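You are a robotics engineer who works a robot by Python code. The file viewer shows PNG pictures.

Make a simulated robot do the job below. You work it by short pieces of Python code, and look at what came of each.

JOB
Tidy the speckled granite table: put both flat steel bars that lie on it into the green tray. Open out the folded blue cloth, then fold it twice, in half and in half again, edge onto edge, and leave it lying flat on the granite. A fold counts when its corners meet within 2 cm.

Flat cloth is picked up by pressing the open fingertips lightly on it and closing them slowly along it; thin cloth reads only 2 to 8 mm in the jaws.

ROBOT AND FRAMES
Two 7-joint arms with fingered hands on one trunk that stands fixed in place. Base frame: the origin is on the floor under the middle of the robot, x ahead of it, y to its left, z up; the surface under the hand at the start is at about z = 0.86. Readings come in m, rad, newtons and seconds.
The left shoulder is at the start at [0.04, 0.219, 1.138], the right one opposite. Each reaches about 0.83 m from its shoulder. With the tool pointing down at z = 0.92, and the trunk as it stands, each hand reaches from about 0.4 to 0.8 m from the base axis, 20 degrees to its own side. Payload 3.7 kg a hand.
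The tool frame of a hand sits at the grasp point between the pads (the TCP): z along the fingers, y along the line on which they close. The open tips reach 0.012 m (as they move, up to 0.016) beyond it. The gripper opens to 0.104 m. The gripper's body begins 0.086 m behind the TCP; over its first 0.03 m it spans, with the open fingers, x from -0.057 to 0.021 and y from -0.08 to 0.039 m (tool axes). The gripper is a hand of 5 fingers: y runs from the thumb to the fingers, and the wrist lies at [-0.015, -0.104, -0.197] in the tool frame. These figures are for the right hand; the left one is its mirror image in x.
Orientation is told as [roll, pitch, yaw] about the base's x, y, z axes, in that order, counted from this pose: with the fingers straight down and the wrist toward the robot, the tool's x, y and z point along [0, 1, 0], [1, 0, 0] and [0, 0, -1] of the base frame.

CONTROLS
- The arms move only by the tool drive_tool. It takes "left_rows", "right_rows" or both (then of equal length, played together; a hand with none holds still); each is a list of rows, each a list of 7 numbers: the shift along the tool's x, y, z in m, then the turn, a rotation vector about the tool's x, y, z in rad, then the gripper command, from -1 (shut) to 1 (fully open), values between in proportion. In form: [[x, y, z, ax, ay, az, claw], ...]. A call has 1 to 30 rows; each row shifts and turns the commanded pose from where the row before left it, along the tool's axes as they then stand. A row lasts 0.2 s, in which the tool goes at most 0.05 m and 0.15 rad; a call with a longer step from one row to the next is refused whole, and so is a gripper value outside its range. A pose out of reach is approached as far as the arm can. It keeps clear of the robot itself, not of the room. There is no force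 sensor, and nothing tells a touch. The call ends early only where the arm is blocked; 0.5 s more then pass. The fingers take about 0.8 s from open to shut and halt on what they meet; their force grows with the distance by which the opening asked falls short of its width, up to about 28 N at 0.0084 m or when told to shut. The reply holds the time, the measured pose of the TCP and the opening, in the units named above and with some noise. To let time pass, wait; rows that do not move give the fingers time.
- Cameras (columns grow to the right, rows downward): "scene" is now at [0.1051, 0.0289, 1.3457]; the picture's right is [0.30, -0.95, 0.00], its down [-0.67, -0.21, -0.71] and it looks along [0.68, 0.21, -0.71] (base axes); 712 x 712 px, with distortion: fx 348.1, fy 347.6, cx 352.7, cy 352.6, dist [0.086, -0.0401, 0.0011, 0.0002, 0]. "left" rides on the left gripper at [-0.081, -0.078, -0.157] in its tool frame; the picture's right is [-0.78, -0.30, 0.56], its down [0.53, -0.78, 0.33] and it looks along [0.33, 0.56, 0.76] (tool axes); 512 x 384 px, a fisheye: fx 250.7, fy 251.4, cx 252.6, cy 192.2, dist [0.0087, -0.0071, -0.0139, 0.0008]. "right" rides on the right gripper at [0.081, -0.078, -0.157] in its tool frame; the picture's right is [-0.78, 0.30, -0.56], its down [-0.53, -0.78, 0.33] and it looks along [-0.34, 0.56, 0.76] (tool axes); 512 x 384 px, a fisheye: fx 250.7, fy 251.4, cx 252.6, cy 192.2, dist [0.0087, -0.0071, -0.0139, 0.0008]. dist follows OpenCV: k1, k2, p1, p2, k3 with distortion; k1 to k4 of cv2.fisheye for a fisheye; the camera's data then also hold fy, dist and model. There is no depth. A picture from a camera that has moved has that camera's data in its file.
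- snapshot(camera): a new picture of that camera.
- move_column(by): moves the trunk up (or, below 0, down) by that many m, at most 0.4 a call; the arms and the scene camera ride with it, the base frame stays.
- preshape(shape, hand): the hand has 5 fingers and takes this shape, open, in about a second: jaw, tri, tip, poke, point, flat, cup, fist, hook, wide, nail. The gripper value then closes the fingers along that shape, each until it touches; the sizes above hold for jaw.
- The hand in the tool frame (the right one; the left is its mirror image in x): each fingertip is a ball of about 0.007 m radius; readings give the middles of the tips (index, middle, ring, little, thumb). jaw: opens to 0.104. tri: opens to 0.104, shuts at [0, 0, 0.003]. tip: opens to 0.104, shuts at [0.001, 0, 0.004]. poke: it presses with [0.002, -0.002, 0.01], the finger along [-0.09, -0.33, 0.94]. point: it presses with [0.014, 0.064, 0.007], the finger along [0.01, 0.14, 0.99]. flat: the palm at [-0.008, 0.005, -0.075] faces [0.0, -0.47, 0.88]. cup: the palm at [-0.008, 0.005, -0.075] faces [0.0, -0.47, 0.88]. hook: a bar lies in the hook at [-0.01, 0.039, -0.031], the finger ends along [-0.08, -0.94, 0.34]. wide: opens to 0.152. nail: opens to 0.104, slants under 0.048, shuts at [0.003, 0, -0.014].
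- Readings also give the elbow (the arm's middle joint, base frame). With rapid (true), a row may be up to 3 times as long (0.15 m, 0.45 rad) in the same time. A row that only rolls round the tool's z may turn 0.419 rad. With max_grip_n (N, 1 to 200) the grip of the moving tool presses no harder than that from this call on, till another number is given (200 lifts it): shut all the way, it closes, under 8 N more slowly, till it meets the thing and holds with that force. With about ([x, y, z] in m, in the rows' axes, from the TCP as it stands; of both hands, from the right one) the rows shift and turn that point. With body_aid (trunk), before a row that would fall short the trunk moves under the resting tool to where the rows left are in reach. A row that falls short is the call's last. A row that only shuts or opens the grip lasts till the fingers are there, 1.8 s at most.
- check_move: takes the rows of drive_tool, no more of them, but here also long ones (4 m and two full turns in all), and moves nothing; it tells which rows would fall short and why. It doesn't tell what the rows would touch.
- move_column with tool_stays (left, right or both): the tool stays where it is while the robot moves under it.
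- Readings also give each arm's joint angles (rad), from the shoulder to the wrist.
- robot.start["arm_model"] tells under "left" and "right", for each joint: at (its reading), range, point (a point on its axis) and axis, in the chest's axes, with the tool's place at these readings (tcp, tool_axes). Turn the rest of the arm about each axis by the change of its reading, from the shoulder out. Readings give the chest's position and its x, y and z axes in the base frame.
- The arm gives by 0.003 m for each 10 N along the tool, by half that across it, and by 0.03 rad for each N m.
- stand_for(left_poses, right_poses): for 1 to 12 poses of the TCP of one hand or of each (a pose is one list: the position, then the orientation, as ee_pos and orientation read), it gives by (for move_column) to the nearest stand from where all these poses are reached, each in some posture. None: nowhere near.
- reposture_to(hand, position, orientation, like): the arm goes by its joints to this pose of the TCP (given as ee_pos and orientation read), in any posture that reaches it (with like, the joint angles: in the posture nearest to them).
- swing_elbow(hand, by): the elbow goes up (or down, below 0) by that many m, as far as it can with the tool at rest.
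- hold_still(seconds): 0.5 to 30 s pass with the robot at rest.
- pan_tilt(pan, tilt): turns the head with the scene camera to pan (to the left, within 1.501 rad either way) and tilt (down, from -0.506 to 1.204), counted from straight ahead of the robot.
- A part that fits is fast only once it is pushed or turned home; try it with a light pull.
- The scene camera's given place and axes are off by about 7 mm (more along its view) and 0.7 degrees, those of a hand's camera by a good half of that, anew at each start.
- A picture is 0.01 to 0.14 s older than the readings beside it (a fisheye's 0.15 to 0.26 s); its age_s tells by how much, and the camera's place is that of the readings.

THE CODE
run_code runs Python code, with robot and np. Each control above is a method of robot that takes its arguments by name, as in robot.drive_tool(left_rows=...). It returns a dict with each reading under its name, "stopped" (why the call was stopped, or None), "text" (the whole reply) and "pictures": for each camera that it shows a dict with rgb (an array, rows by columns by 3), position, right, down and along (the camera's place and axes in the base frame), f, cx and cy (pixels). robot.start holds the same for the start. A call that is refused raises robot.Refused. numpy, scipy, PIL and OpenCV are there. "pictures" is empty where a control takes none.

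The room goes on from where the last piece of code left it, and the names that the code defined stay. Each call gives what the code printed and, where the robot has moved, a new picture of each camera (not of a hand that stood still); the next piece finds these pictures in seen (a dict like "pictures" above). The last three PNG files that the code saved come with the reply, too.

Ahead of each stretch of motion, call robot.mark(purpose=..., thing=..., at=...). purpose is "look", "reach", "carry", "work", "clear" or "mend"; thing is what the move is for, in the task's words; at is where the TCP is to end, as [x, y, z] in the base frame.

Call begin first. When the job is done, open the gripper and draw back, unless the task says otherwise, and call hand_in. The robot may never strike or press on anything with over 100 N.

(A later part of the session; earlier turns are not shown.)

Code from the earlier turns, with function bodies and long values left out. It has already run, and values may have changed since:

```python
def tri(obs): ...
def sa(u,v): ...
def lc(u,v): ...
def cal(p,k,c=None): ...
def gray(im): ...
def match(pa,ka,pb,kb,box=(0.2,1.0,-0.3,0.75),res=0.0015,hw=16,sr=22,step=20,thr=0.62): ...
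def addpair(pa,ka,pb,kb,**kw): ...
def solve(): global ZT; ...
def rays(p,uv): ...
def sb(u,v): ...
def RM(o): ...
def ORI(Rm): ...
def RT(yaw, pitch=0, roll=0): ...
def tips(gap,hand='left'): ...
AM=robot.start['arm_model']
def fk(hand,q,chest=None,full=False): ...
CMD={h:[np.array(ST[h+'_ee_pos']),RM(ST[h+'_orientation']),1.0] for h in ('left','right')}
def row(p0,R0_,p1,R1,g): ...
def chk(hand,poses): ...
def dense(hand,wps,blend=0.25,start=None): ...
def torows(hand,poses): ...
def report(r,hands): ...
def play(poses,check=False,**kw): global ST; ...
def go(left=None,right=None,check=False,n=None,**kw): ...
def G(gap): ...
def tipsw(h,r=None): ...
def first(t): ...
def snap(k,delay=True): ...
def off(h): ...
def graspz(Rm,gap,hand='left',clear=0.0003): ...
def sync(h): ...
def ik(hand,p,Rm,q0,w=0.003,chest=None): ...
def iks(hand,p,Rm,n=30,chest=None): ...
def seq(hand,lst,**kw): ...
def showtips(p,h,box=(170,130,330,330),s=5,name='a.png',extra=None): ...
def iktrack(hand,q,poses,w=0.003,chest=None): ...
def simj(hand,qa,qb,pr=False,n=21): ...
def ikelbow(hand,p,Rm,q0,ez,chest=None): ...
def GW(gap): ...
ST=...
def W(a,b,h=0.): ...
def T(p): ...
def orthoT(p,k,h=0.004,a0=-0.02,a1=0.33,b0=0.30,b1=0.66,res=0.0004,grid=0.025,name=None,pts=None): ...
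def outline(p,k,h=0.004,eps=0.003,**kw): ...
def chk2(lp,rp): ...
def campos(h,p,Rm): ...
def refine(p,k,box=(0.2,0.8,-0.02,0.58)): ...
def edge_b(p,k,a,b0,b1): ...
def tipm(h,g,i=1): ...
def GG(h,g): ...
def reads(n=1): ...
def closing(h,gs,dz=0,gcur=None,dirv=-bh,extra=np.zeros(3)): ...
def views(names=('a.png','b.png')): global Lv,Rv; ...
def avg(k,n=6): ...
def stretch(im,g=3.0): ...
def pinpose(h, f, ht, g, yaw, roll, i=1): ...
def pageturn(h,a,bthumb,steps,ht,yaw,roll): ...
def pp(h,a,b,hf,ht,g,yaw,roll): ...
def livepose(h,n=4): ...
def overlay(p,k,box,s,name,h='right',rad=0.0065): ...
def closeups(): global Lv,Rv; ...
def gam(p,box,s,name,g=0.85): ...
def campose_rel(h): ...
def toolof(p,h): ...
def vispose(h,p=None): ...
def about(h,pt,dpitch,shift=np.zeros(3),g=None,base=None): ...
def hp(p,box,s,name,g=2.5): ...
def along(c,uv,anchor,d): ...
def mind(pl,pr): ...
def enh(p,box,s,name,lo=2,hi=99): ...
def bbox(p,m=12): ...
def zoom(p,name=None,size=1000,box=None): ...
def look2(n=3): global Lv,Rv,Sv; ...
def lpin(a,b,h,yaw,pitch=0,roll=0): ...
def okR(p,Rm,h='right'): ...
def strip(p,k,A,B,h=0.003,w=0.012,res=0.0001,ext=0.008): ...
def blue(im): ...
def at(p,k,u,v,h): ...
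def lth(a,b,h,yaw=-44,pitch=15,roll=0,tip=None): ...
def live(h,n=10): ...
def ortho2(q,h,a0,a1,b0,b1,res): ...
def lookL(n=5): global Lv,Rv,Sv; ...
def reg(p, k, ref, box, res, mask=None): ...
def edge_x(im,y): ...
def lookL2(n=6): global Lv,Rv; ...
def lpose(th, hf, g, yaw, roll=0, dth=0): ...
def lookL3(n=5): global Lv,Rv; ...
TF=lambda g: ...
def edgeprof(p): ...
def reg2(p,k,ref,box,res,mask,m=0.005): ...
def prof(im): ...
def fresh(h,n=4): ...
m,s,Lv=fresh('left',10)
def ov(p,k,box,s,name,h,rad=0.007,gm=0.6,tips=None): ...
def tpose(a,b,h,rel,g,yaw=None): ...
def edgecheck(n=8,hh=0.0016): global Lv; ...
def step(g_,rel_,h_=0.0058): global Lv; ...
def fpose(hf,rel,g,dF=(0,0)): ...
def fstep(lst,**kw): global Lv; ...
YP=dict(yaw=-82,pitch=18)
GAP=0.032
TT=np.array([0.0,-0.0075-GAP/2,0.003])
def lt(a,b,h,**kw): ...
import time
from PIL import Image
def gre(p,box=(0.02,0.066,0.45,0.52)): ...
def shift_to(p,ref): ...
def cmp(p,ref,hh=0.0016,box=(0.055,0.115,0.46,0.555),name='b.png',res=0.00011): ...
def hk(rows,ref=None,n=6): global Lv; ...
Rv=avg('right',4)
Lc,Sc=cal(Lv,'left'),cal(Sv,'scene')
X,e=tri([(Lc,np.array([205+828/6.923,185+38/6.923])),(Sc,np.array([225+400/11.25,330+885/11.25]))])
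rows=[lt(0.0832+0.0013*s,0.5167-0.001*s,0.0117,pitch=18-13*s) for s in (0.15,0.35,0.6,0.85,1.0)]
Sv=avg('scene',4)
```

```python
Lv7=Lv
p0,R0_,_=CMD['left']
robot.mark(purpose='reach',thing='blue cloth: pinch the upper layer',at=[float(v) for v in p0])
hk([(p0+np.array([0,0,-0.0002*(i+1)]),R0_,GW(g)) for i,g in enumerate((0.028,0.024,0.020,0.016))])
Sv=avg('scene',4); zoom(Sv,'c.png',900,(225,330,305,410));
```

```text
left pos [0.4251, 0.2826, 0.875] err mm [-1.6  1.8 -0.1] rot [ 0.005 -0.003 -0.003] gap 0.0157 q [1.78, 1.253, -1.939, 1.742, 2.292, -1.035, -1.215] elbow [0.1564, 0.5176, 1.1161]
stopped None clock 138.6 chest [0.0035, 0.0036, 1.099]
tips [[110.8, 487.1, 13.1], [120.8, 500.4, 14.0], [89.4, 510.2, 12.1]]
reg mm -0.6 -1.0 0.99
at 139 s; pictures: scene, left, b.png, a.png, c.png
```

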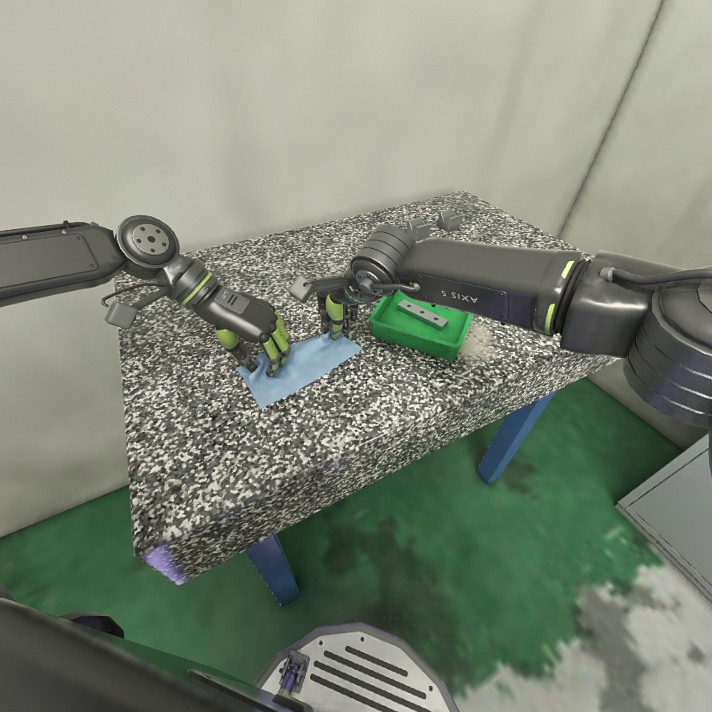

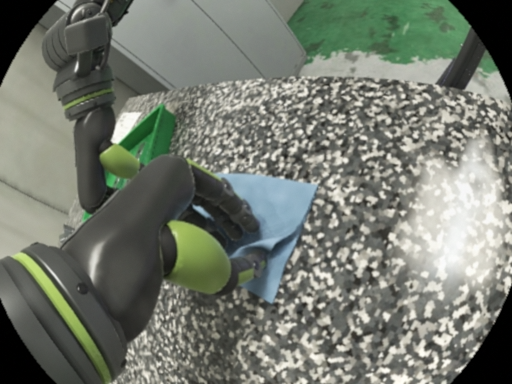

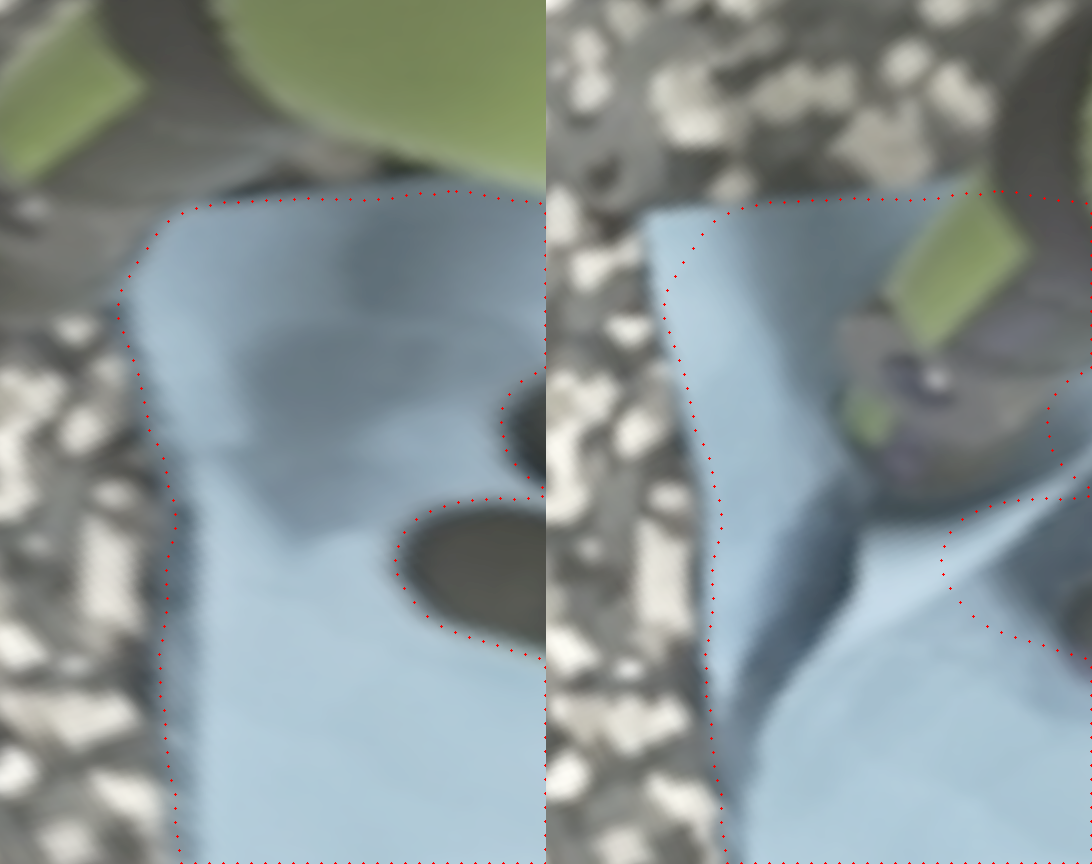

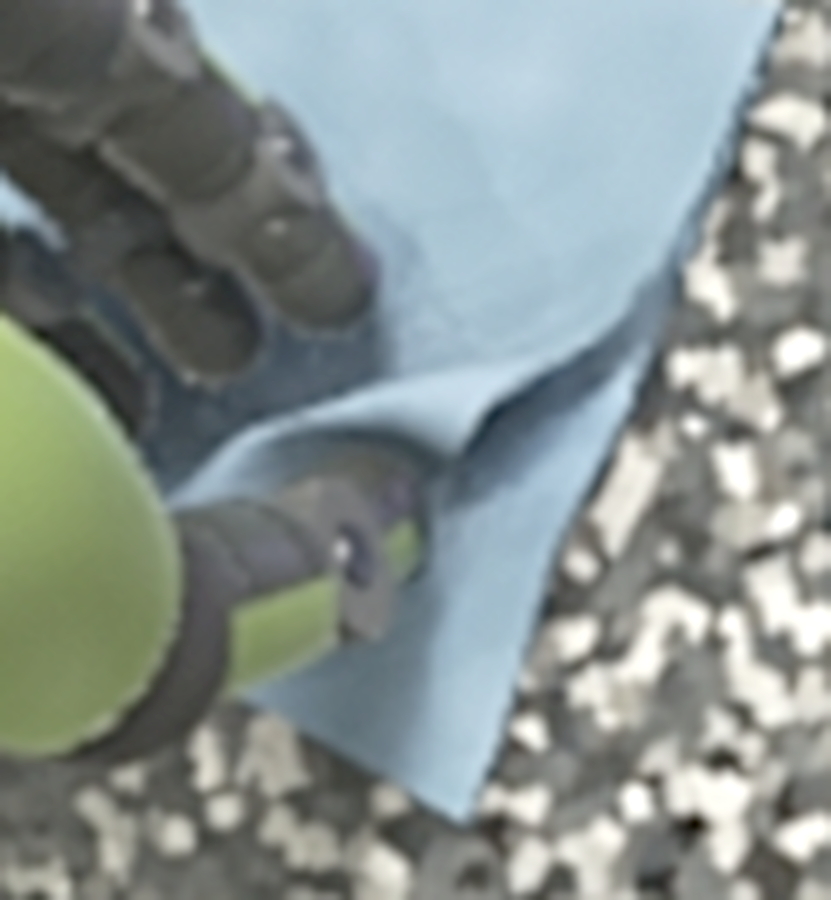

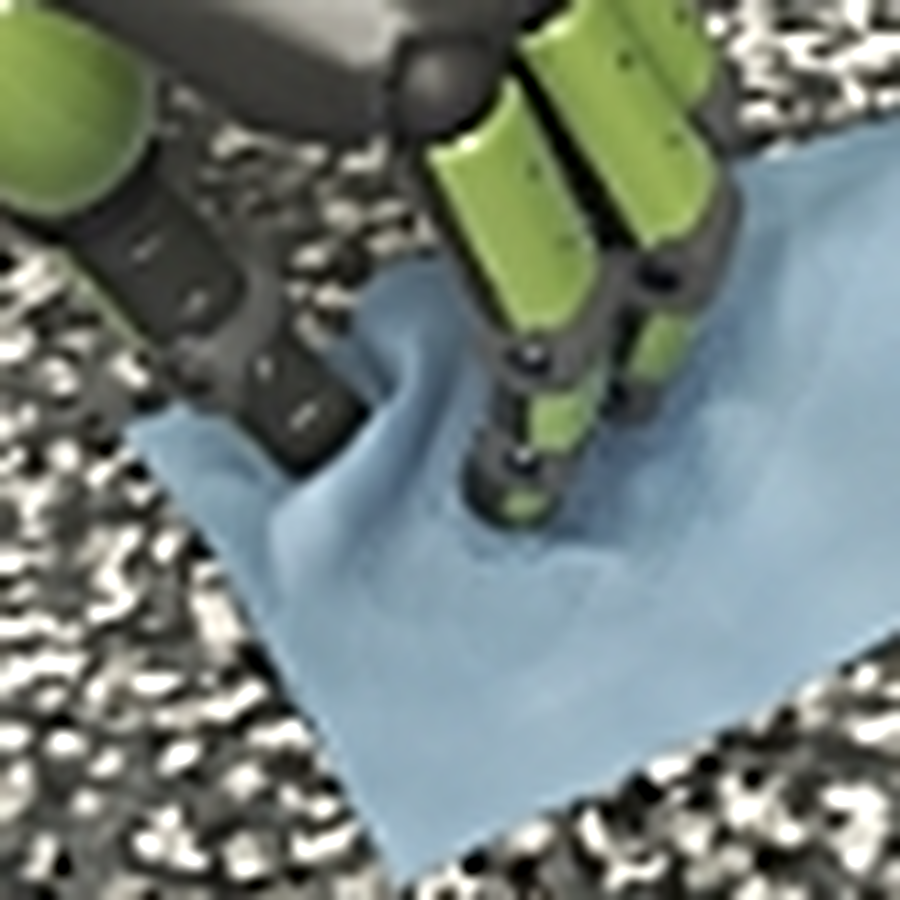

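```python
p0,R0_,_=CMD['left']
play({'left':[(p0,R0_,GW(0.011)),(p0,R0_,GW(0.006)),(p0,R0_,-1.0),(p0,R0_,-1.0),(p0,R0_,-1.0)]},max_grip_n=10)
hk(None)
print(np.round(ST['left_fingertips'],4))
Sv=avg('scene',4); zoom(Sv,'c.png',900,(225,330,305,410));
```

```text
left pos [0.4252, 0.2827, 0.8751] err mm [-1.5  1.9 -0. ] rot [ 0.005 -0.003 -0.003] gap 0.0002 q [1.782, 1.253, -1.939, 1.742, 2.292, -1.035, -1.215] elbow [0.1564, 0.5176, 1.1161]
stopped None clock 140.8 chest [0.0035, 0.0036, 1.099]
tips [[103.5, 492.0, 11.9], [111.5, 507.3, 11.1], [96.8, 503.5, 10.0]]
reg mm -0.6 -1.0 0.99
[[-0.0061  0.0062  0.0045]
 [ 0.0109  0.0032  0.0051]
 [ 0.0272 -0.0004 -0.0006]
 [ 0.0435  0.0013 -0.0126]
 [-0.001  -0.0063  0.0053]]
at 141 s; pictures: scene, left, b.png, a.png, c.png
```

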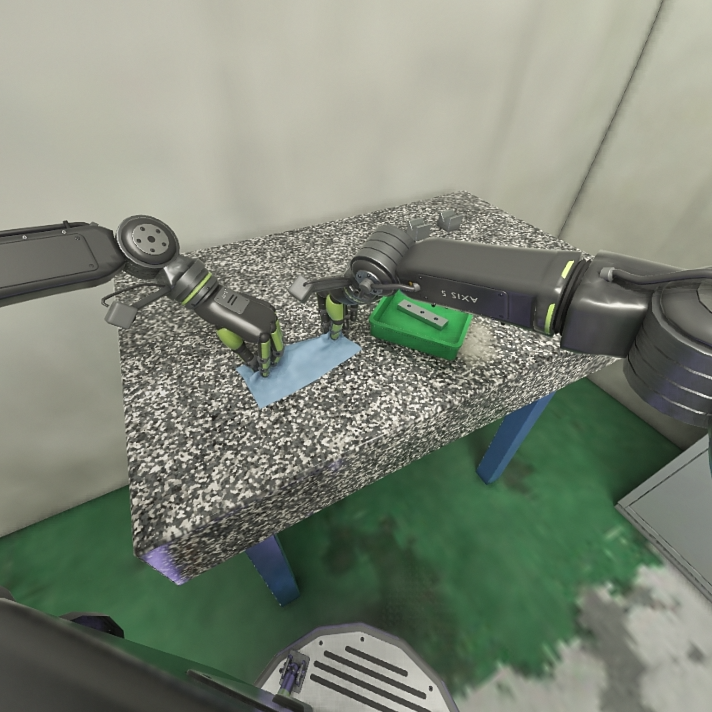

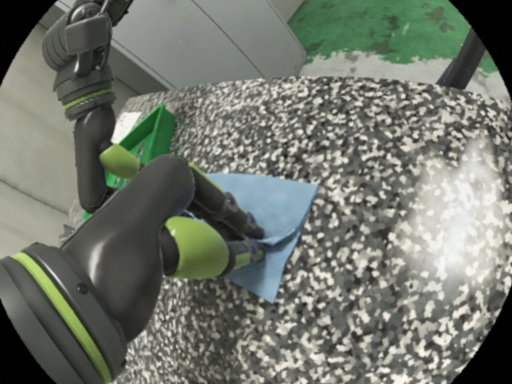

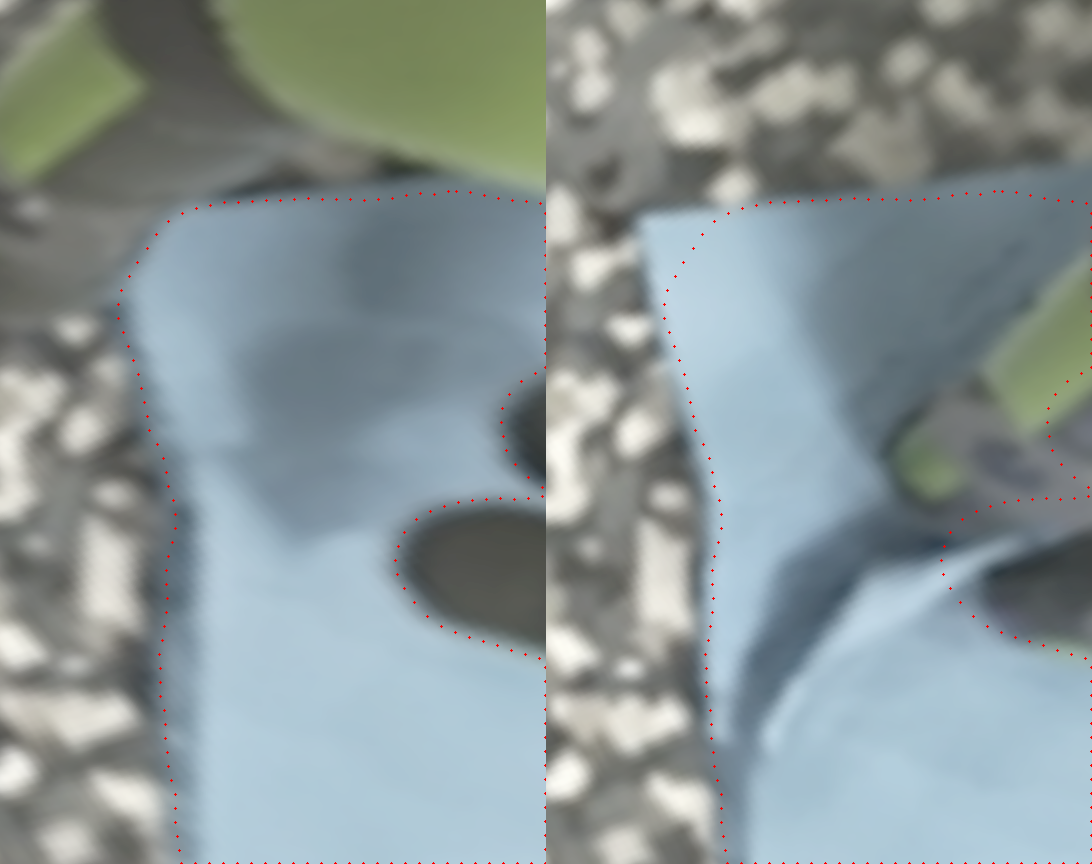

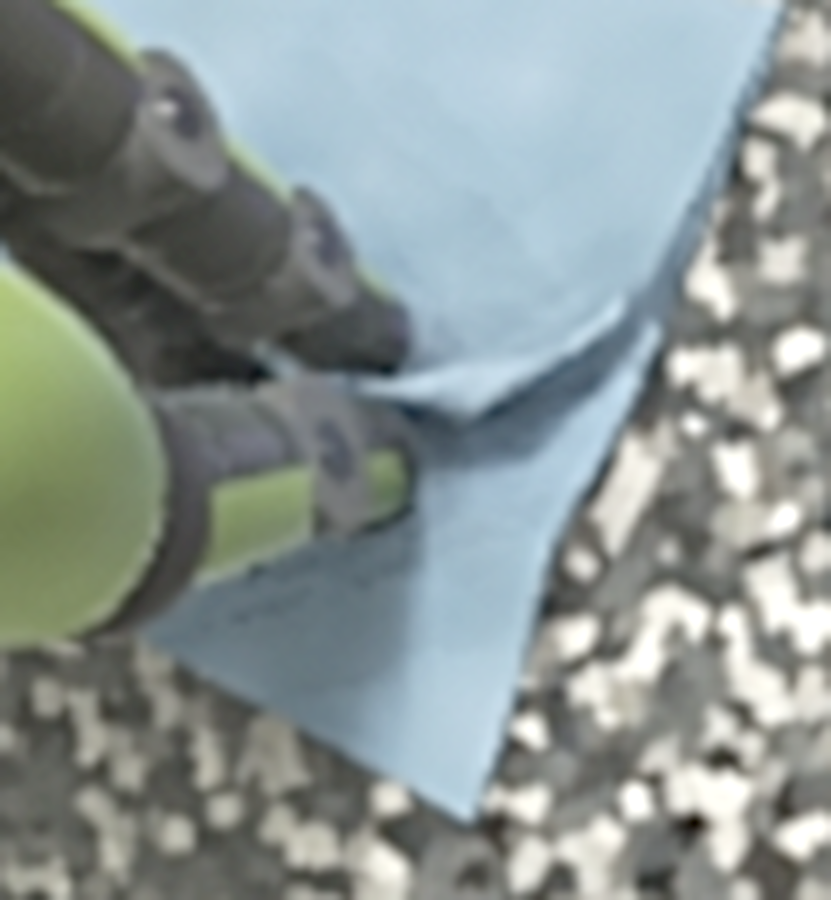

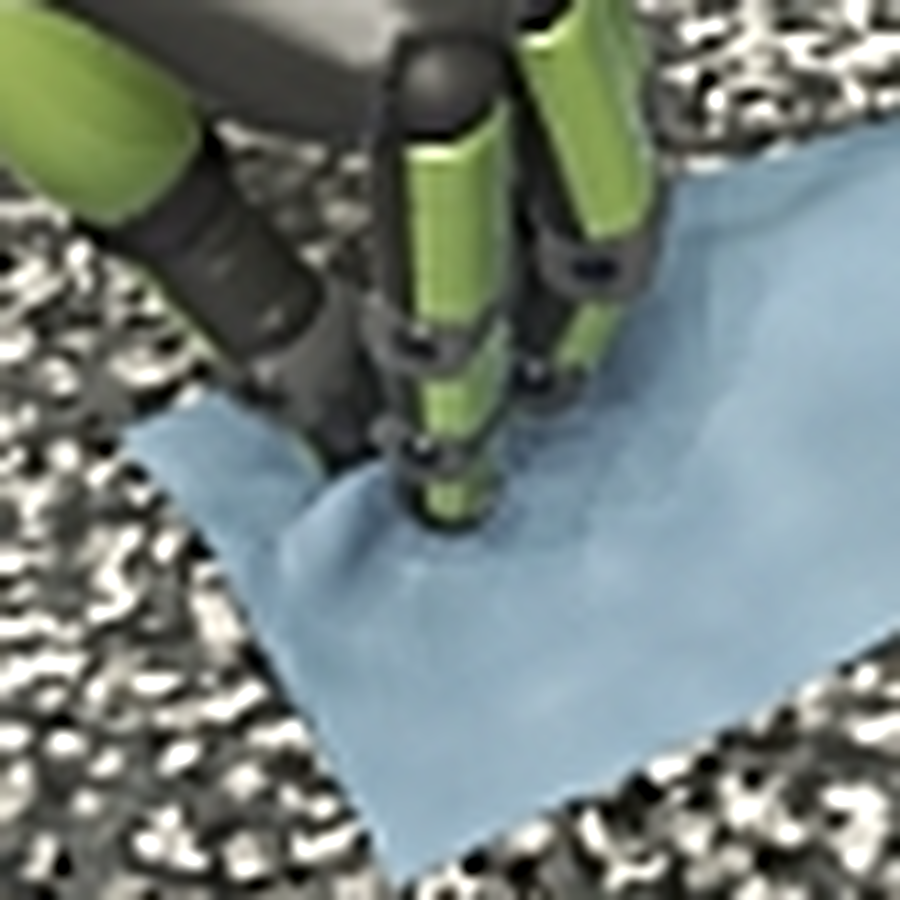

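```python
p0,R0_,_=CMD['left']; print(T(p0))
tg=W(0.105,0.490,0.055)
robot.mark(purpose='work',thing='blue cloth: lift the upper layer to open it out',at=[float(v) for v in tg])
go(left=[(tg,None,None,0.008)])
def views3(n=3):
    global Lv,Rv,Sv
    time.sleep(0.5); Lv,Rv,Sv=avg('left',n),avg('right',n),avg('scene',n)
    zoom(Lv,'a.png',900); zoom(Rv,'b.png',900); zoom(Sv,'c.png',1000,(215,290,385,440))
views3()
```

```text
[0.1032 0.5003 0.0151]
left pos [0.4207, 0.2744, 0.9166] err mm [-0.   2.2  1.6] rot [ 0.005 -0.003 -0.003] gap 0.0002 q [1.911, 1.262, -1.957, 1.787, 2.3, -1.094, -1.122] elbow [0.1475, 0.5174, 1.1286]
stopped None clock 142.8 chest [0.002, 0.0026, 1.0972]
at 143 s; pictures: scene, left, a.png, b.png, c.png
```

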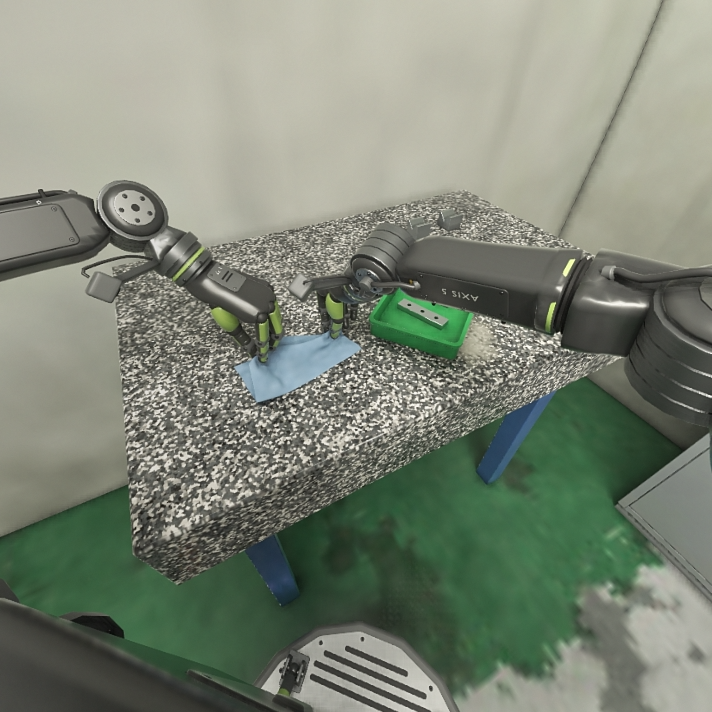

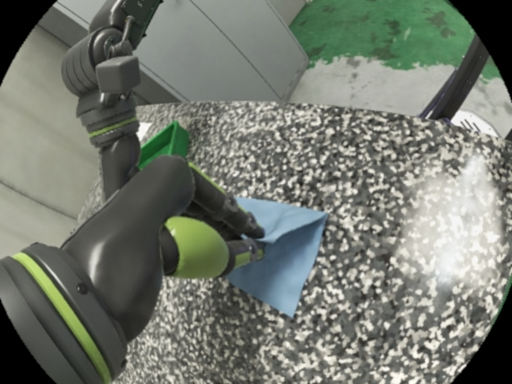

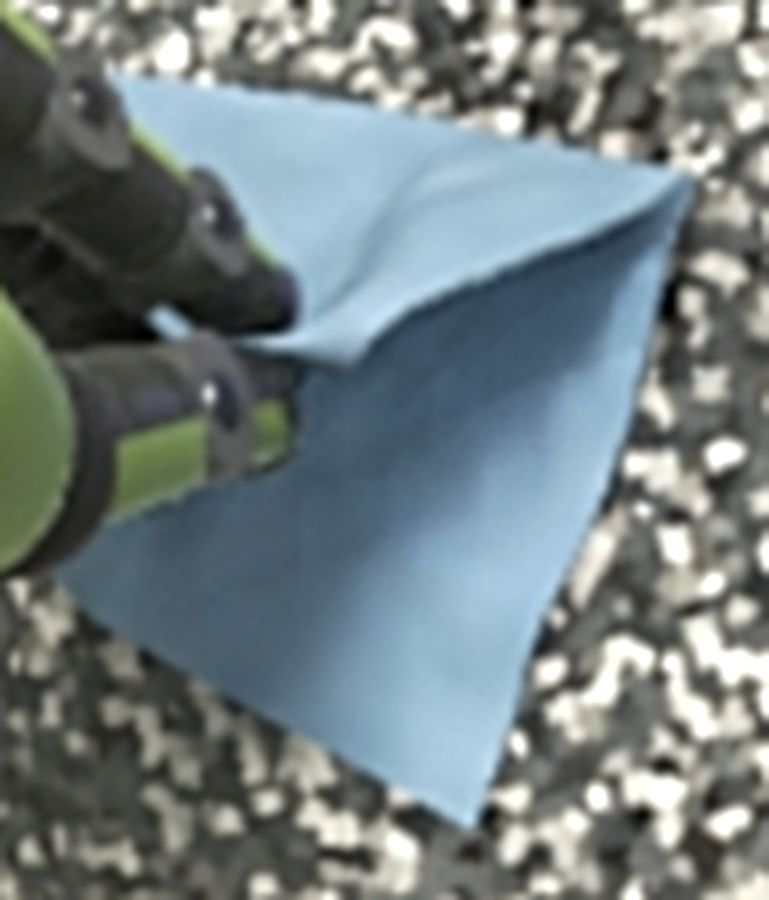

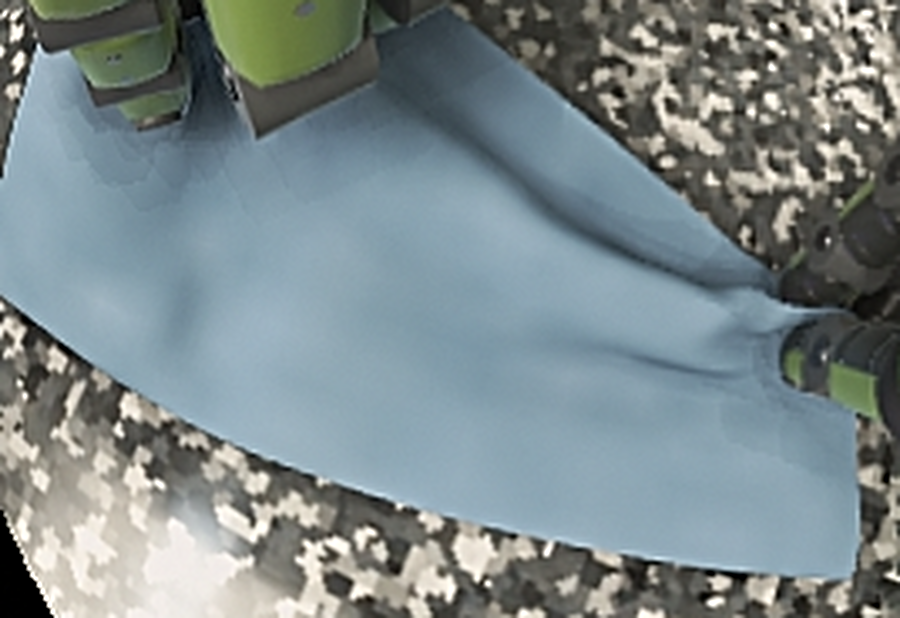

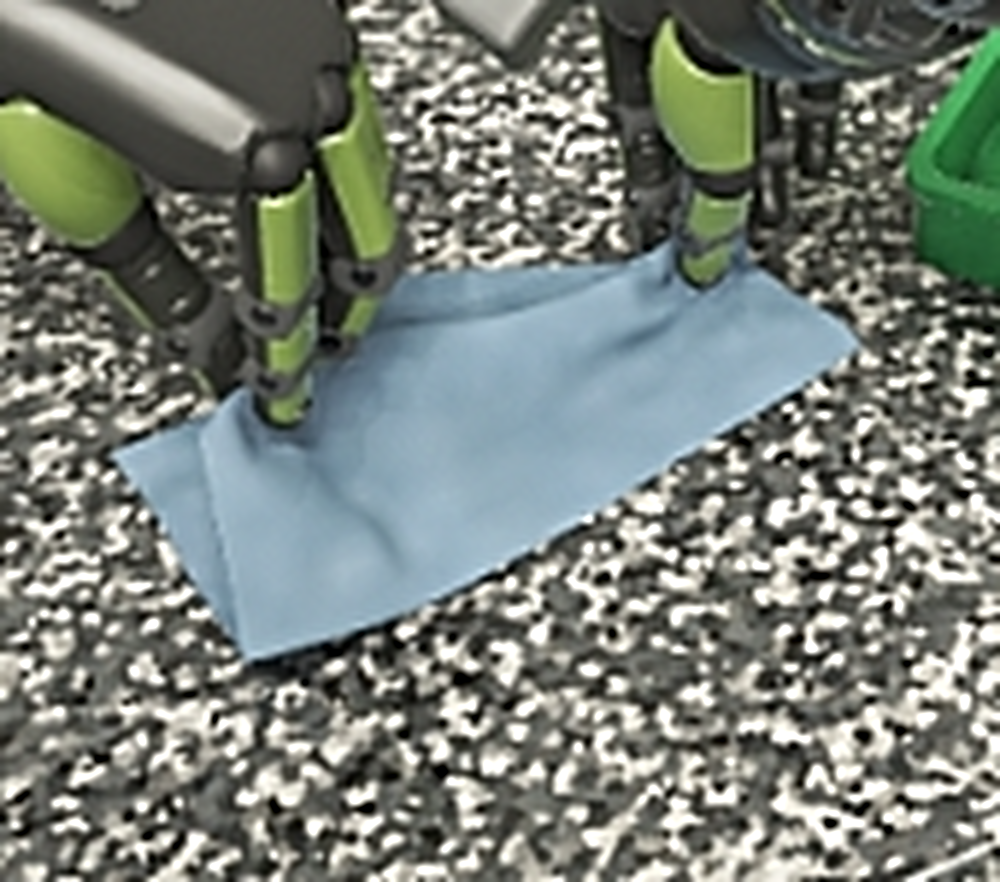

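```python
t0=time.time()
def rmap(h,yaw,pitch,roll,As,Bs,hh=0.012):
    print(h,yaw,pitch,roll,'a:',[round(a,2) for a in As])
    for b in Bs[::-1]:
        print('  b=%.2f '%b+' '.join('#' if okR(W(a,b,hh),RT(yaw,pitch,roll),h) else '.' for a in As))
for yaw in (45,25):
    rmap('right',yaw,3,0,[0.17,0.20,0.23,0.26,0.29,0.32],[0.35,0.39,0.43,0.48,0.53,0.58,0.63])
print(time.time()-t0)
```

```text
right 45 3 0 a: [0.17, 0.2, 0.23, 0.26, 0.29, 0.32]
  b=0.63 . . . . . .
  b=0.58 . . # # . .
  b=0.53 # # # # # #
  b=0.48 # # # # # #
  b=0.43 # # # # # #
  b=0.39 # # # # # #
  b=0.35 # # # # # #
right 25 3 0 a: [0.17, 0.2, 0.23, 0.26, 0.29, 0.32]
  b=0.63 . . . . . .
  b=0.58 . . . # # #
  b=0.53 # # # # # #
  b=0.48 # # # # # #
  b=0.43 # # # # # #
  b=0.39 # # # # # #
  b=0.35 # # # # # #
17.522890090942383
at 143 s; pictures: scene
```

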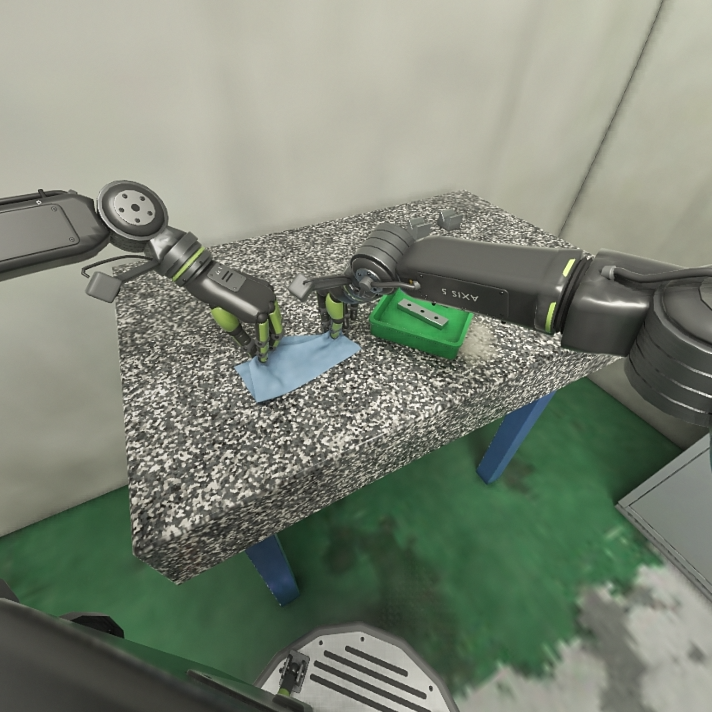

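```python
for yaw in (-110,-82,-45,-10):
    rmap('left',yaw,5,0,[0.02,0.06,0.10,0.14,0.20,0.26],[0.35,0.39,0.43,0.50,0.57,0.63])
print(ST['right_joints'] if 'right_joints' in ST else [k for k in ST]); print(np.round(AM['right']['range'],2))
```

```text
left -110 5 0 a: [0.02, 0.06, 0.1, 0.14, 0.2, 0.26]
  b=0.63 # # # # . .
  b=0.57 # # # # # #
  b=0.50 # # # # # #
  b=0.43 # # # # # #
  b=0.39 # # # # # .
  b=0.35 # # # # # .
left -82 5 0 a: [0.02, 0.06, 0.1, 0.14, 0.2, 0.26]
  b=0.63 # # # # # #
  b=0.57 # # # # # #
  b=0.50 # # # # # #
  b=0.43 # # # # # #
  b=0.39 # # # # # #
  b=0.35 # # # # # #
left -45 5 0 a: [0.02, 0.06, 0.1, 0.14, 0.2, 0.26]
  b=0.63 # # # # # #
  b=0.57 # # # # # #
  b=0.50 # # # # # #
  b=0.43 # # # # # #
  b=0.39 # # # # # #
  b=0.35 . . . # # #
left -10 5 0 a: [0.02, 0.06, 0.1, 0.14, 0.2, 0.26]
  b=0.63 # # # # # #
  b=0.57 # # # # # #
  b=0.50 # # # # # #
  b=0.43 . . # # # #
  b=0.39 . . . . # #
  b=0.35 . . . . # #
['stopped', 'text', 'clock', 'left_ee_pos', 'left_orientation', 'left_finger_gap', 'left_shape', 'left_fingertips', 'left_joint angles', 'left_elbow', 'right_ee_pos', 'right_orientation', 'right_finger_gap', 'right_shape', 'right_fingertips', 'right_joint angles', 'right_elbow', "left joints allow a turn about the tool's z of", 'trunk travel left (down, up)', 'chest position', 'chest axes', 'head pan, tilt', 'pictures']
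[[-1.15  2.97]
 [-0.4   2.57]
 [-2.57  2.57]
 [ 0.03  2.51]
 [-2.86  2.86]
 [-2.01  2.01]
 [-3.    3.  ]]
at 143 s; pictures: scene
```

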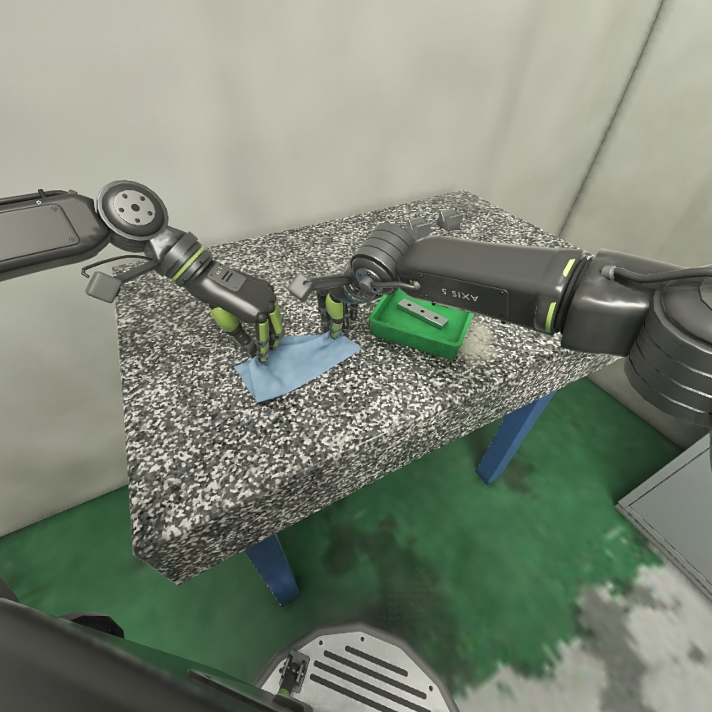

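```python
wr=[(W(0.238,0.526,0.021),None,G(0.035),0.02),(W(0.255,0.540,0.06),RT(45,3,-10),G(0.04),0.02)]
wl=[(W(0.105,0.488,0.055),None,None,0.001),(W(0.101,0.465,0.068),RT(-86,8,0),None,0.012),(W(0.099,0.438,0.073),RT(-92,10,0),None,0.012)]
nl,fl=dense('left',wl); nr,fr=dense('right',wr); print(nl,nr)
n=max(nl,nr); pl=fl(n); pr=fr(nr); pr+=[pr[-1]]*(n-nr)
print(mind(pl,pr)); play({'left':pl,'right':pr},check=True)
```

```text
8 5
0.07287833109904904
8 rows: every row is in reach
left fingertips at the last pose, as now bent (base frame): [[0.372, 0.235, 0.93], [0.391, 0.238, 0.93], [0.407, 0.241, 0.934], [0.422, 0.241, 0.946], [0.378, 0.248, 0.929]]
right fingertips at the last pose, as now bent (base frame): [[0.56, 0.21, 0.919], [0.572, 0.197, 0.916], [0.581, 0.183, 0.917], [0.594, 0.171, 0.928], [0.556, 0.196, 0.918]]
at 143 s; pictures: scene
```

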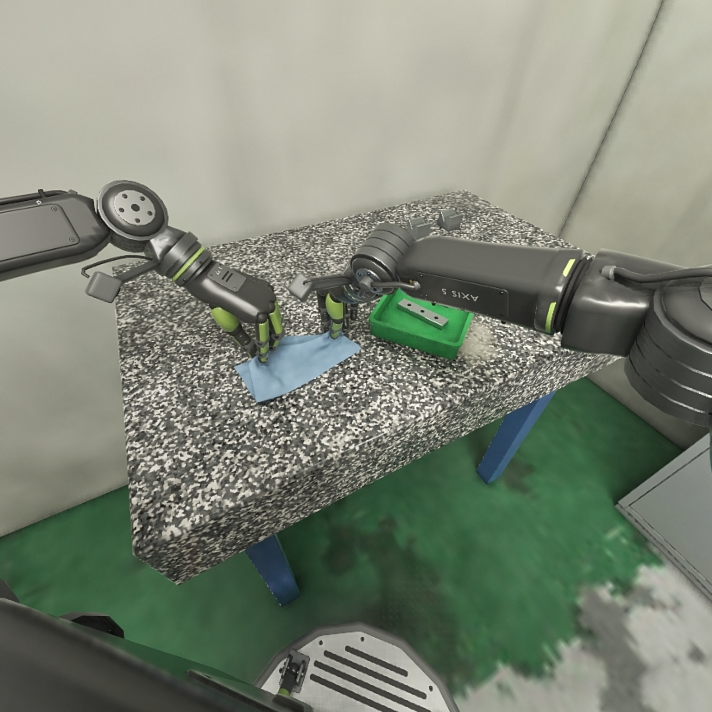

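```python
robot.mark(purpose='work',thing='blue cloth: open it out',at=[float(v) for v in pl[-1][0]])
play({'left':pl,'right':pr})
views3()
```

```text
left pos [0.38, 0.2409, 0.9341] err mm [0.3 1.2 1.1] rot [-0.002 -0.002  0.001] gap 0.0002 q [1.883, 1.295, -1.895, 1.894, 2.398, -1.141, -1.216] elbow [0.1403, 0.5191, 1.1268]
right pos [0.5623, 0.2032, 0.9209] err mm [0.2 1.7 0.9] rot [ 0.008 -0.    -0.005] gap 0.04 q [1.618, -0.12, -1.625, 0.939, -1.552, 0.829, -2.789] elbow [0.3544, -0.1586, 1.1097]
stopped None clock 145.4 chest [0.0028, 0.0026, 1.0982]
at 145 s; pictures: scene, right, left, a.png, b.png, c.png
```

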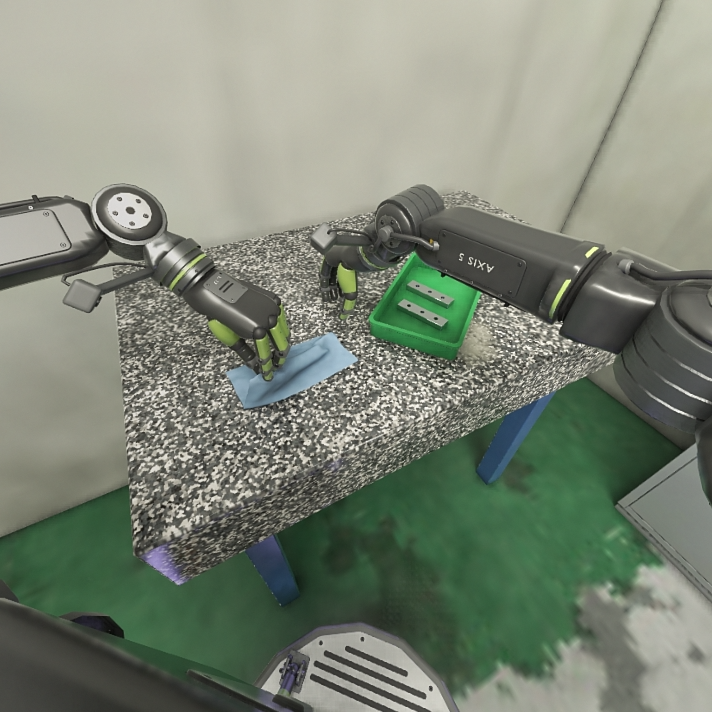

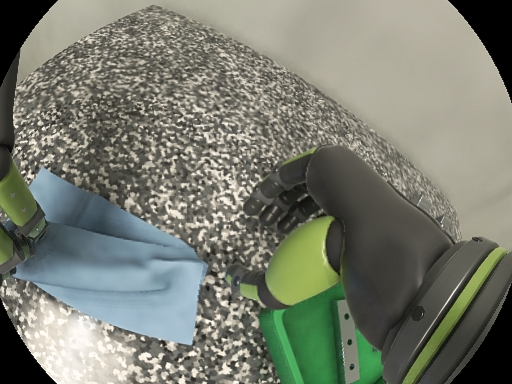

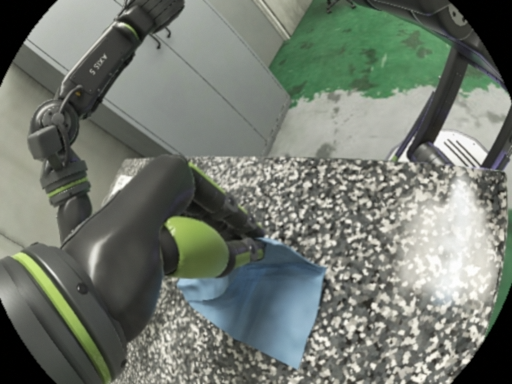

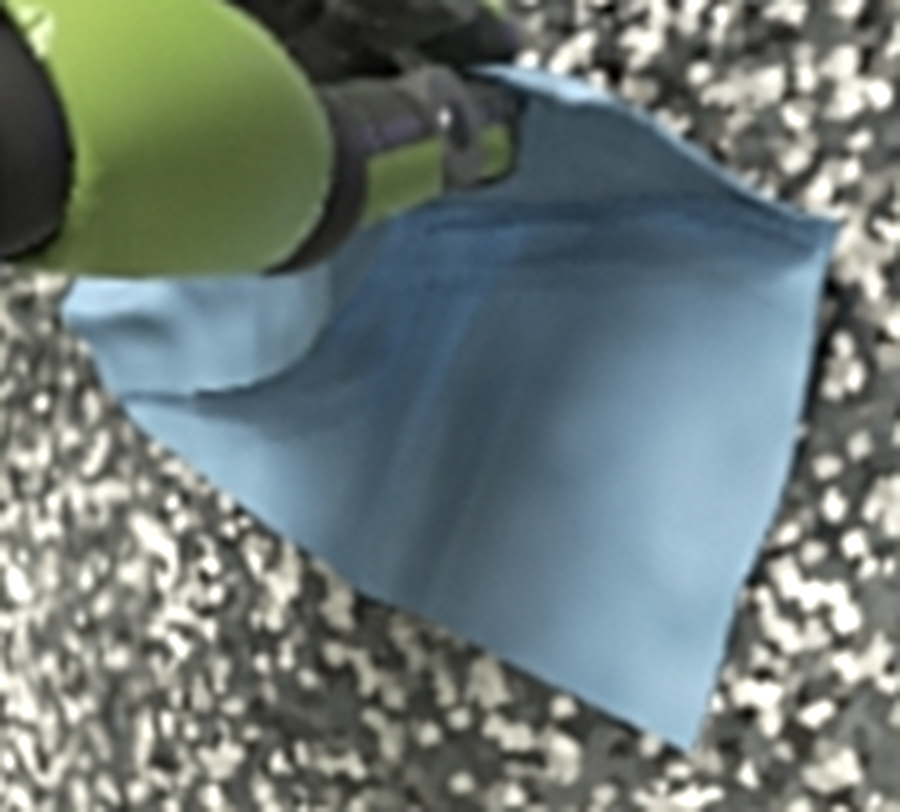

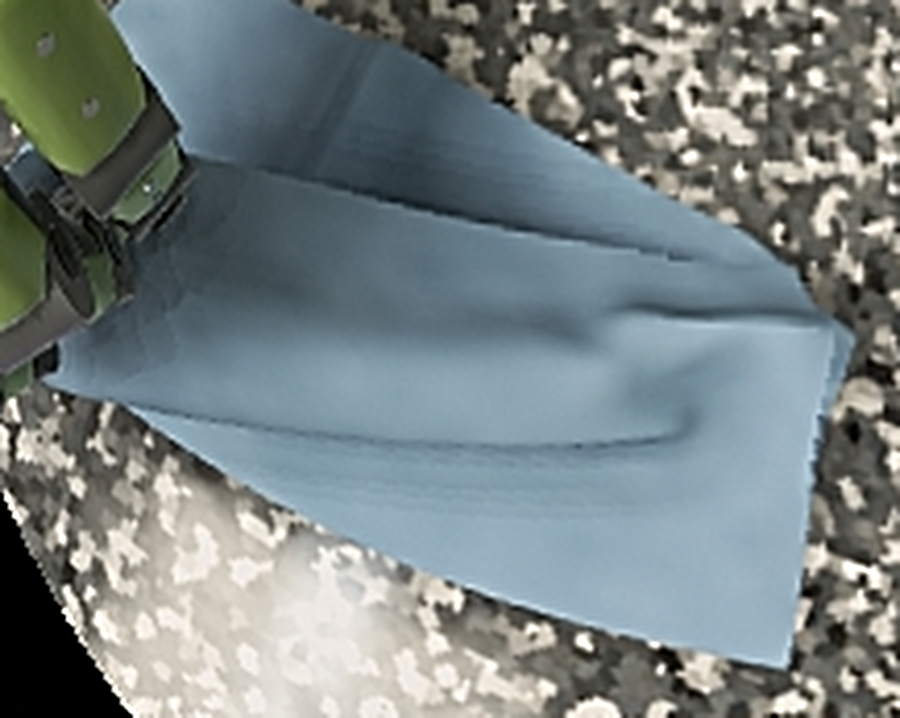

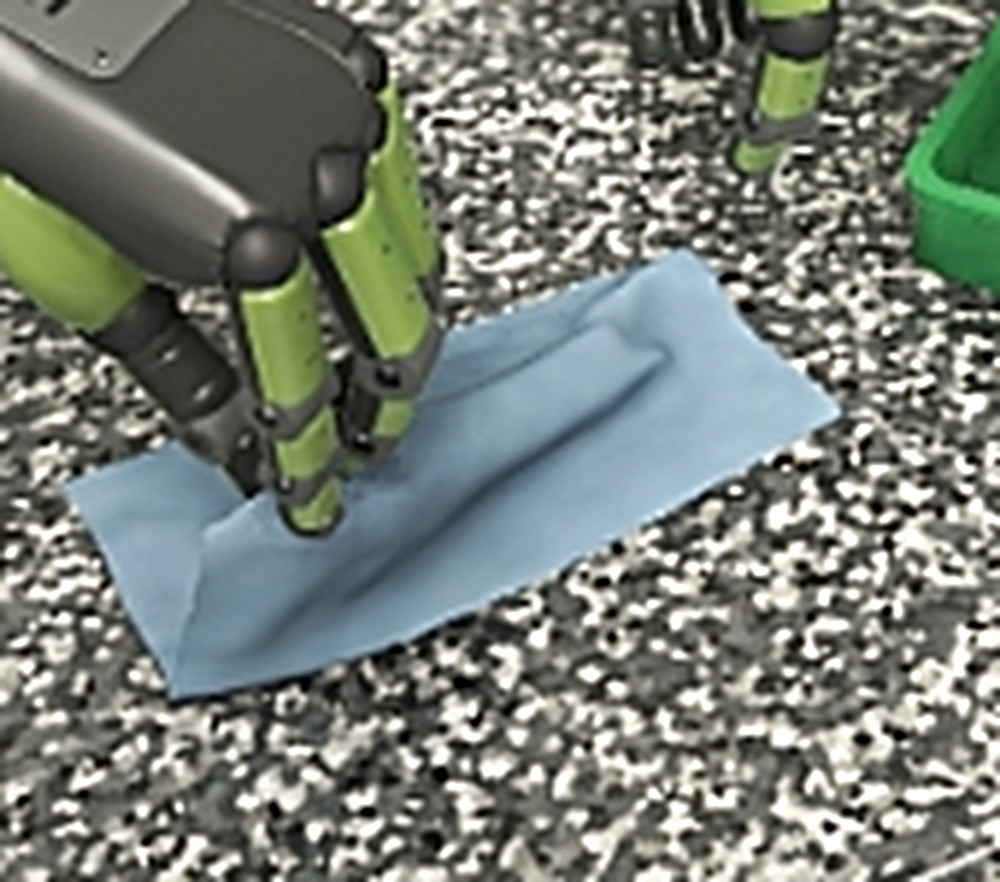

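```python
Rv=avg('right',8); Lv=avg('left',8); Sv=avg('scene',6)
orthoT(Rv,'right',0.003,0.03,0.31,0.39,0.60,0.00025,name='a.png')
im=zoom(Rv,None,1100,(130,215,225,310)).astype(np.float32); lo,hi=90,190
Image.fromarray(np.clip((im-60)*1.7,0,255).astype(np.uint8)).save('b.png')
im=zoom(Lv,None,1000,(170,262,250,332)).astype(np.float32); Image.fromarray(np.clip((im-60)*1.6,0,255).astype(np.uint8)).save('c.png')
```

```text
at 145 s; pictures: a.png, b.png, c.png
```

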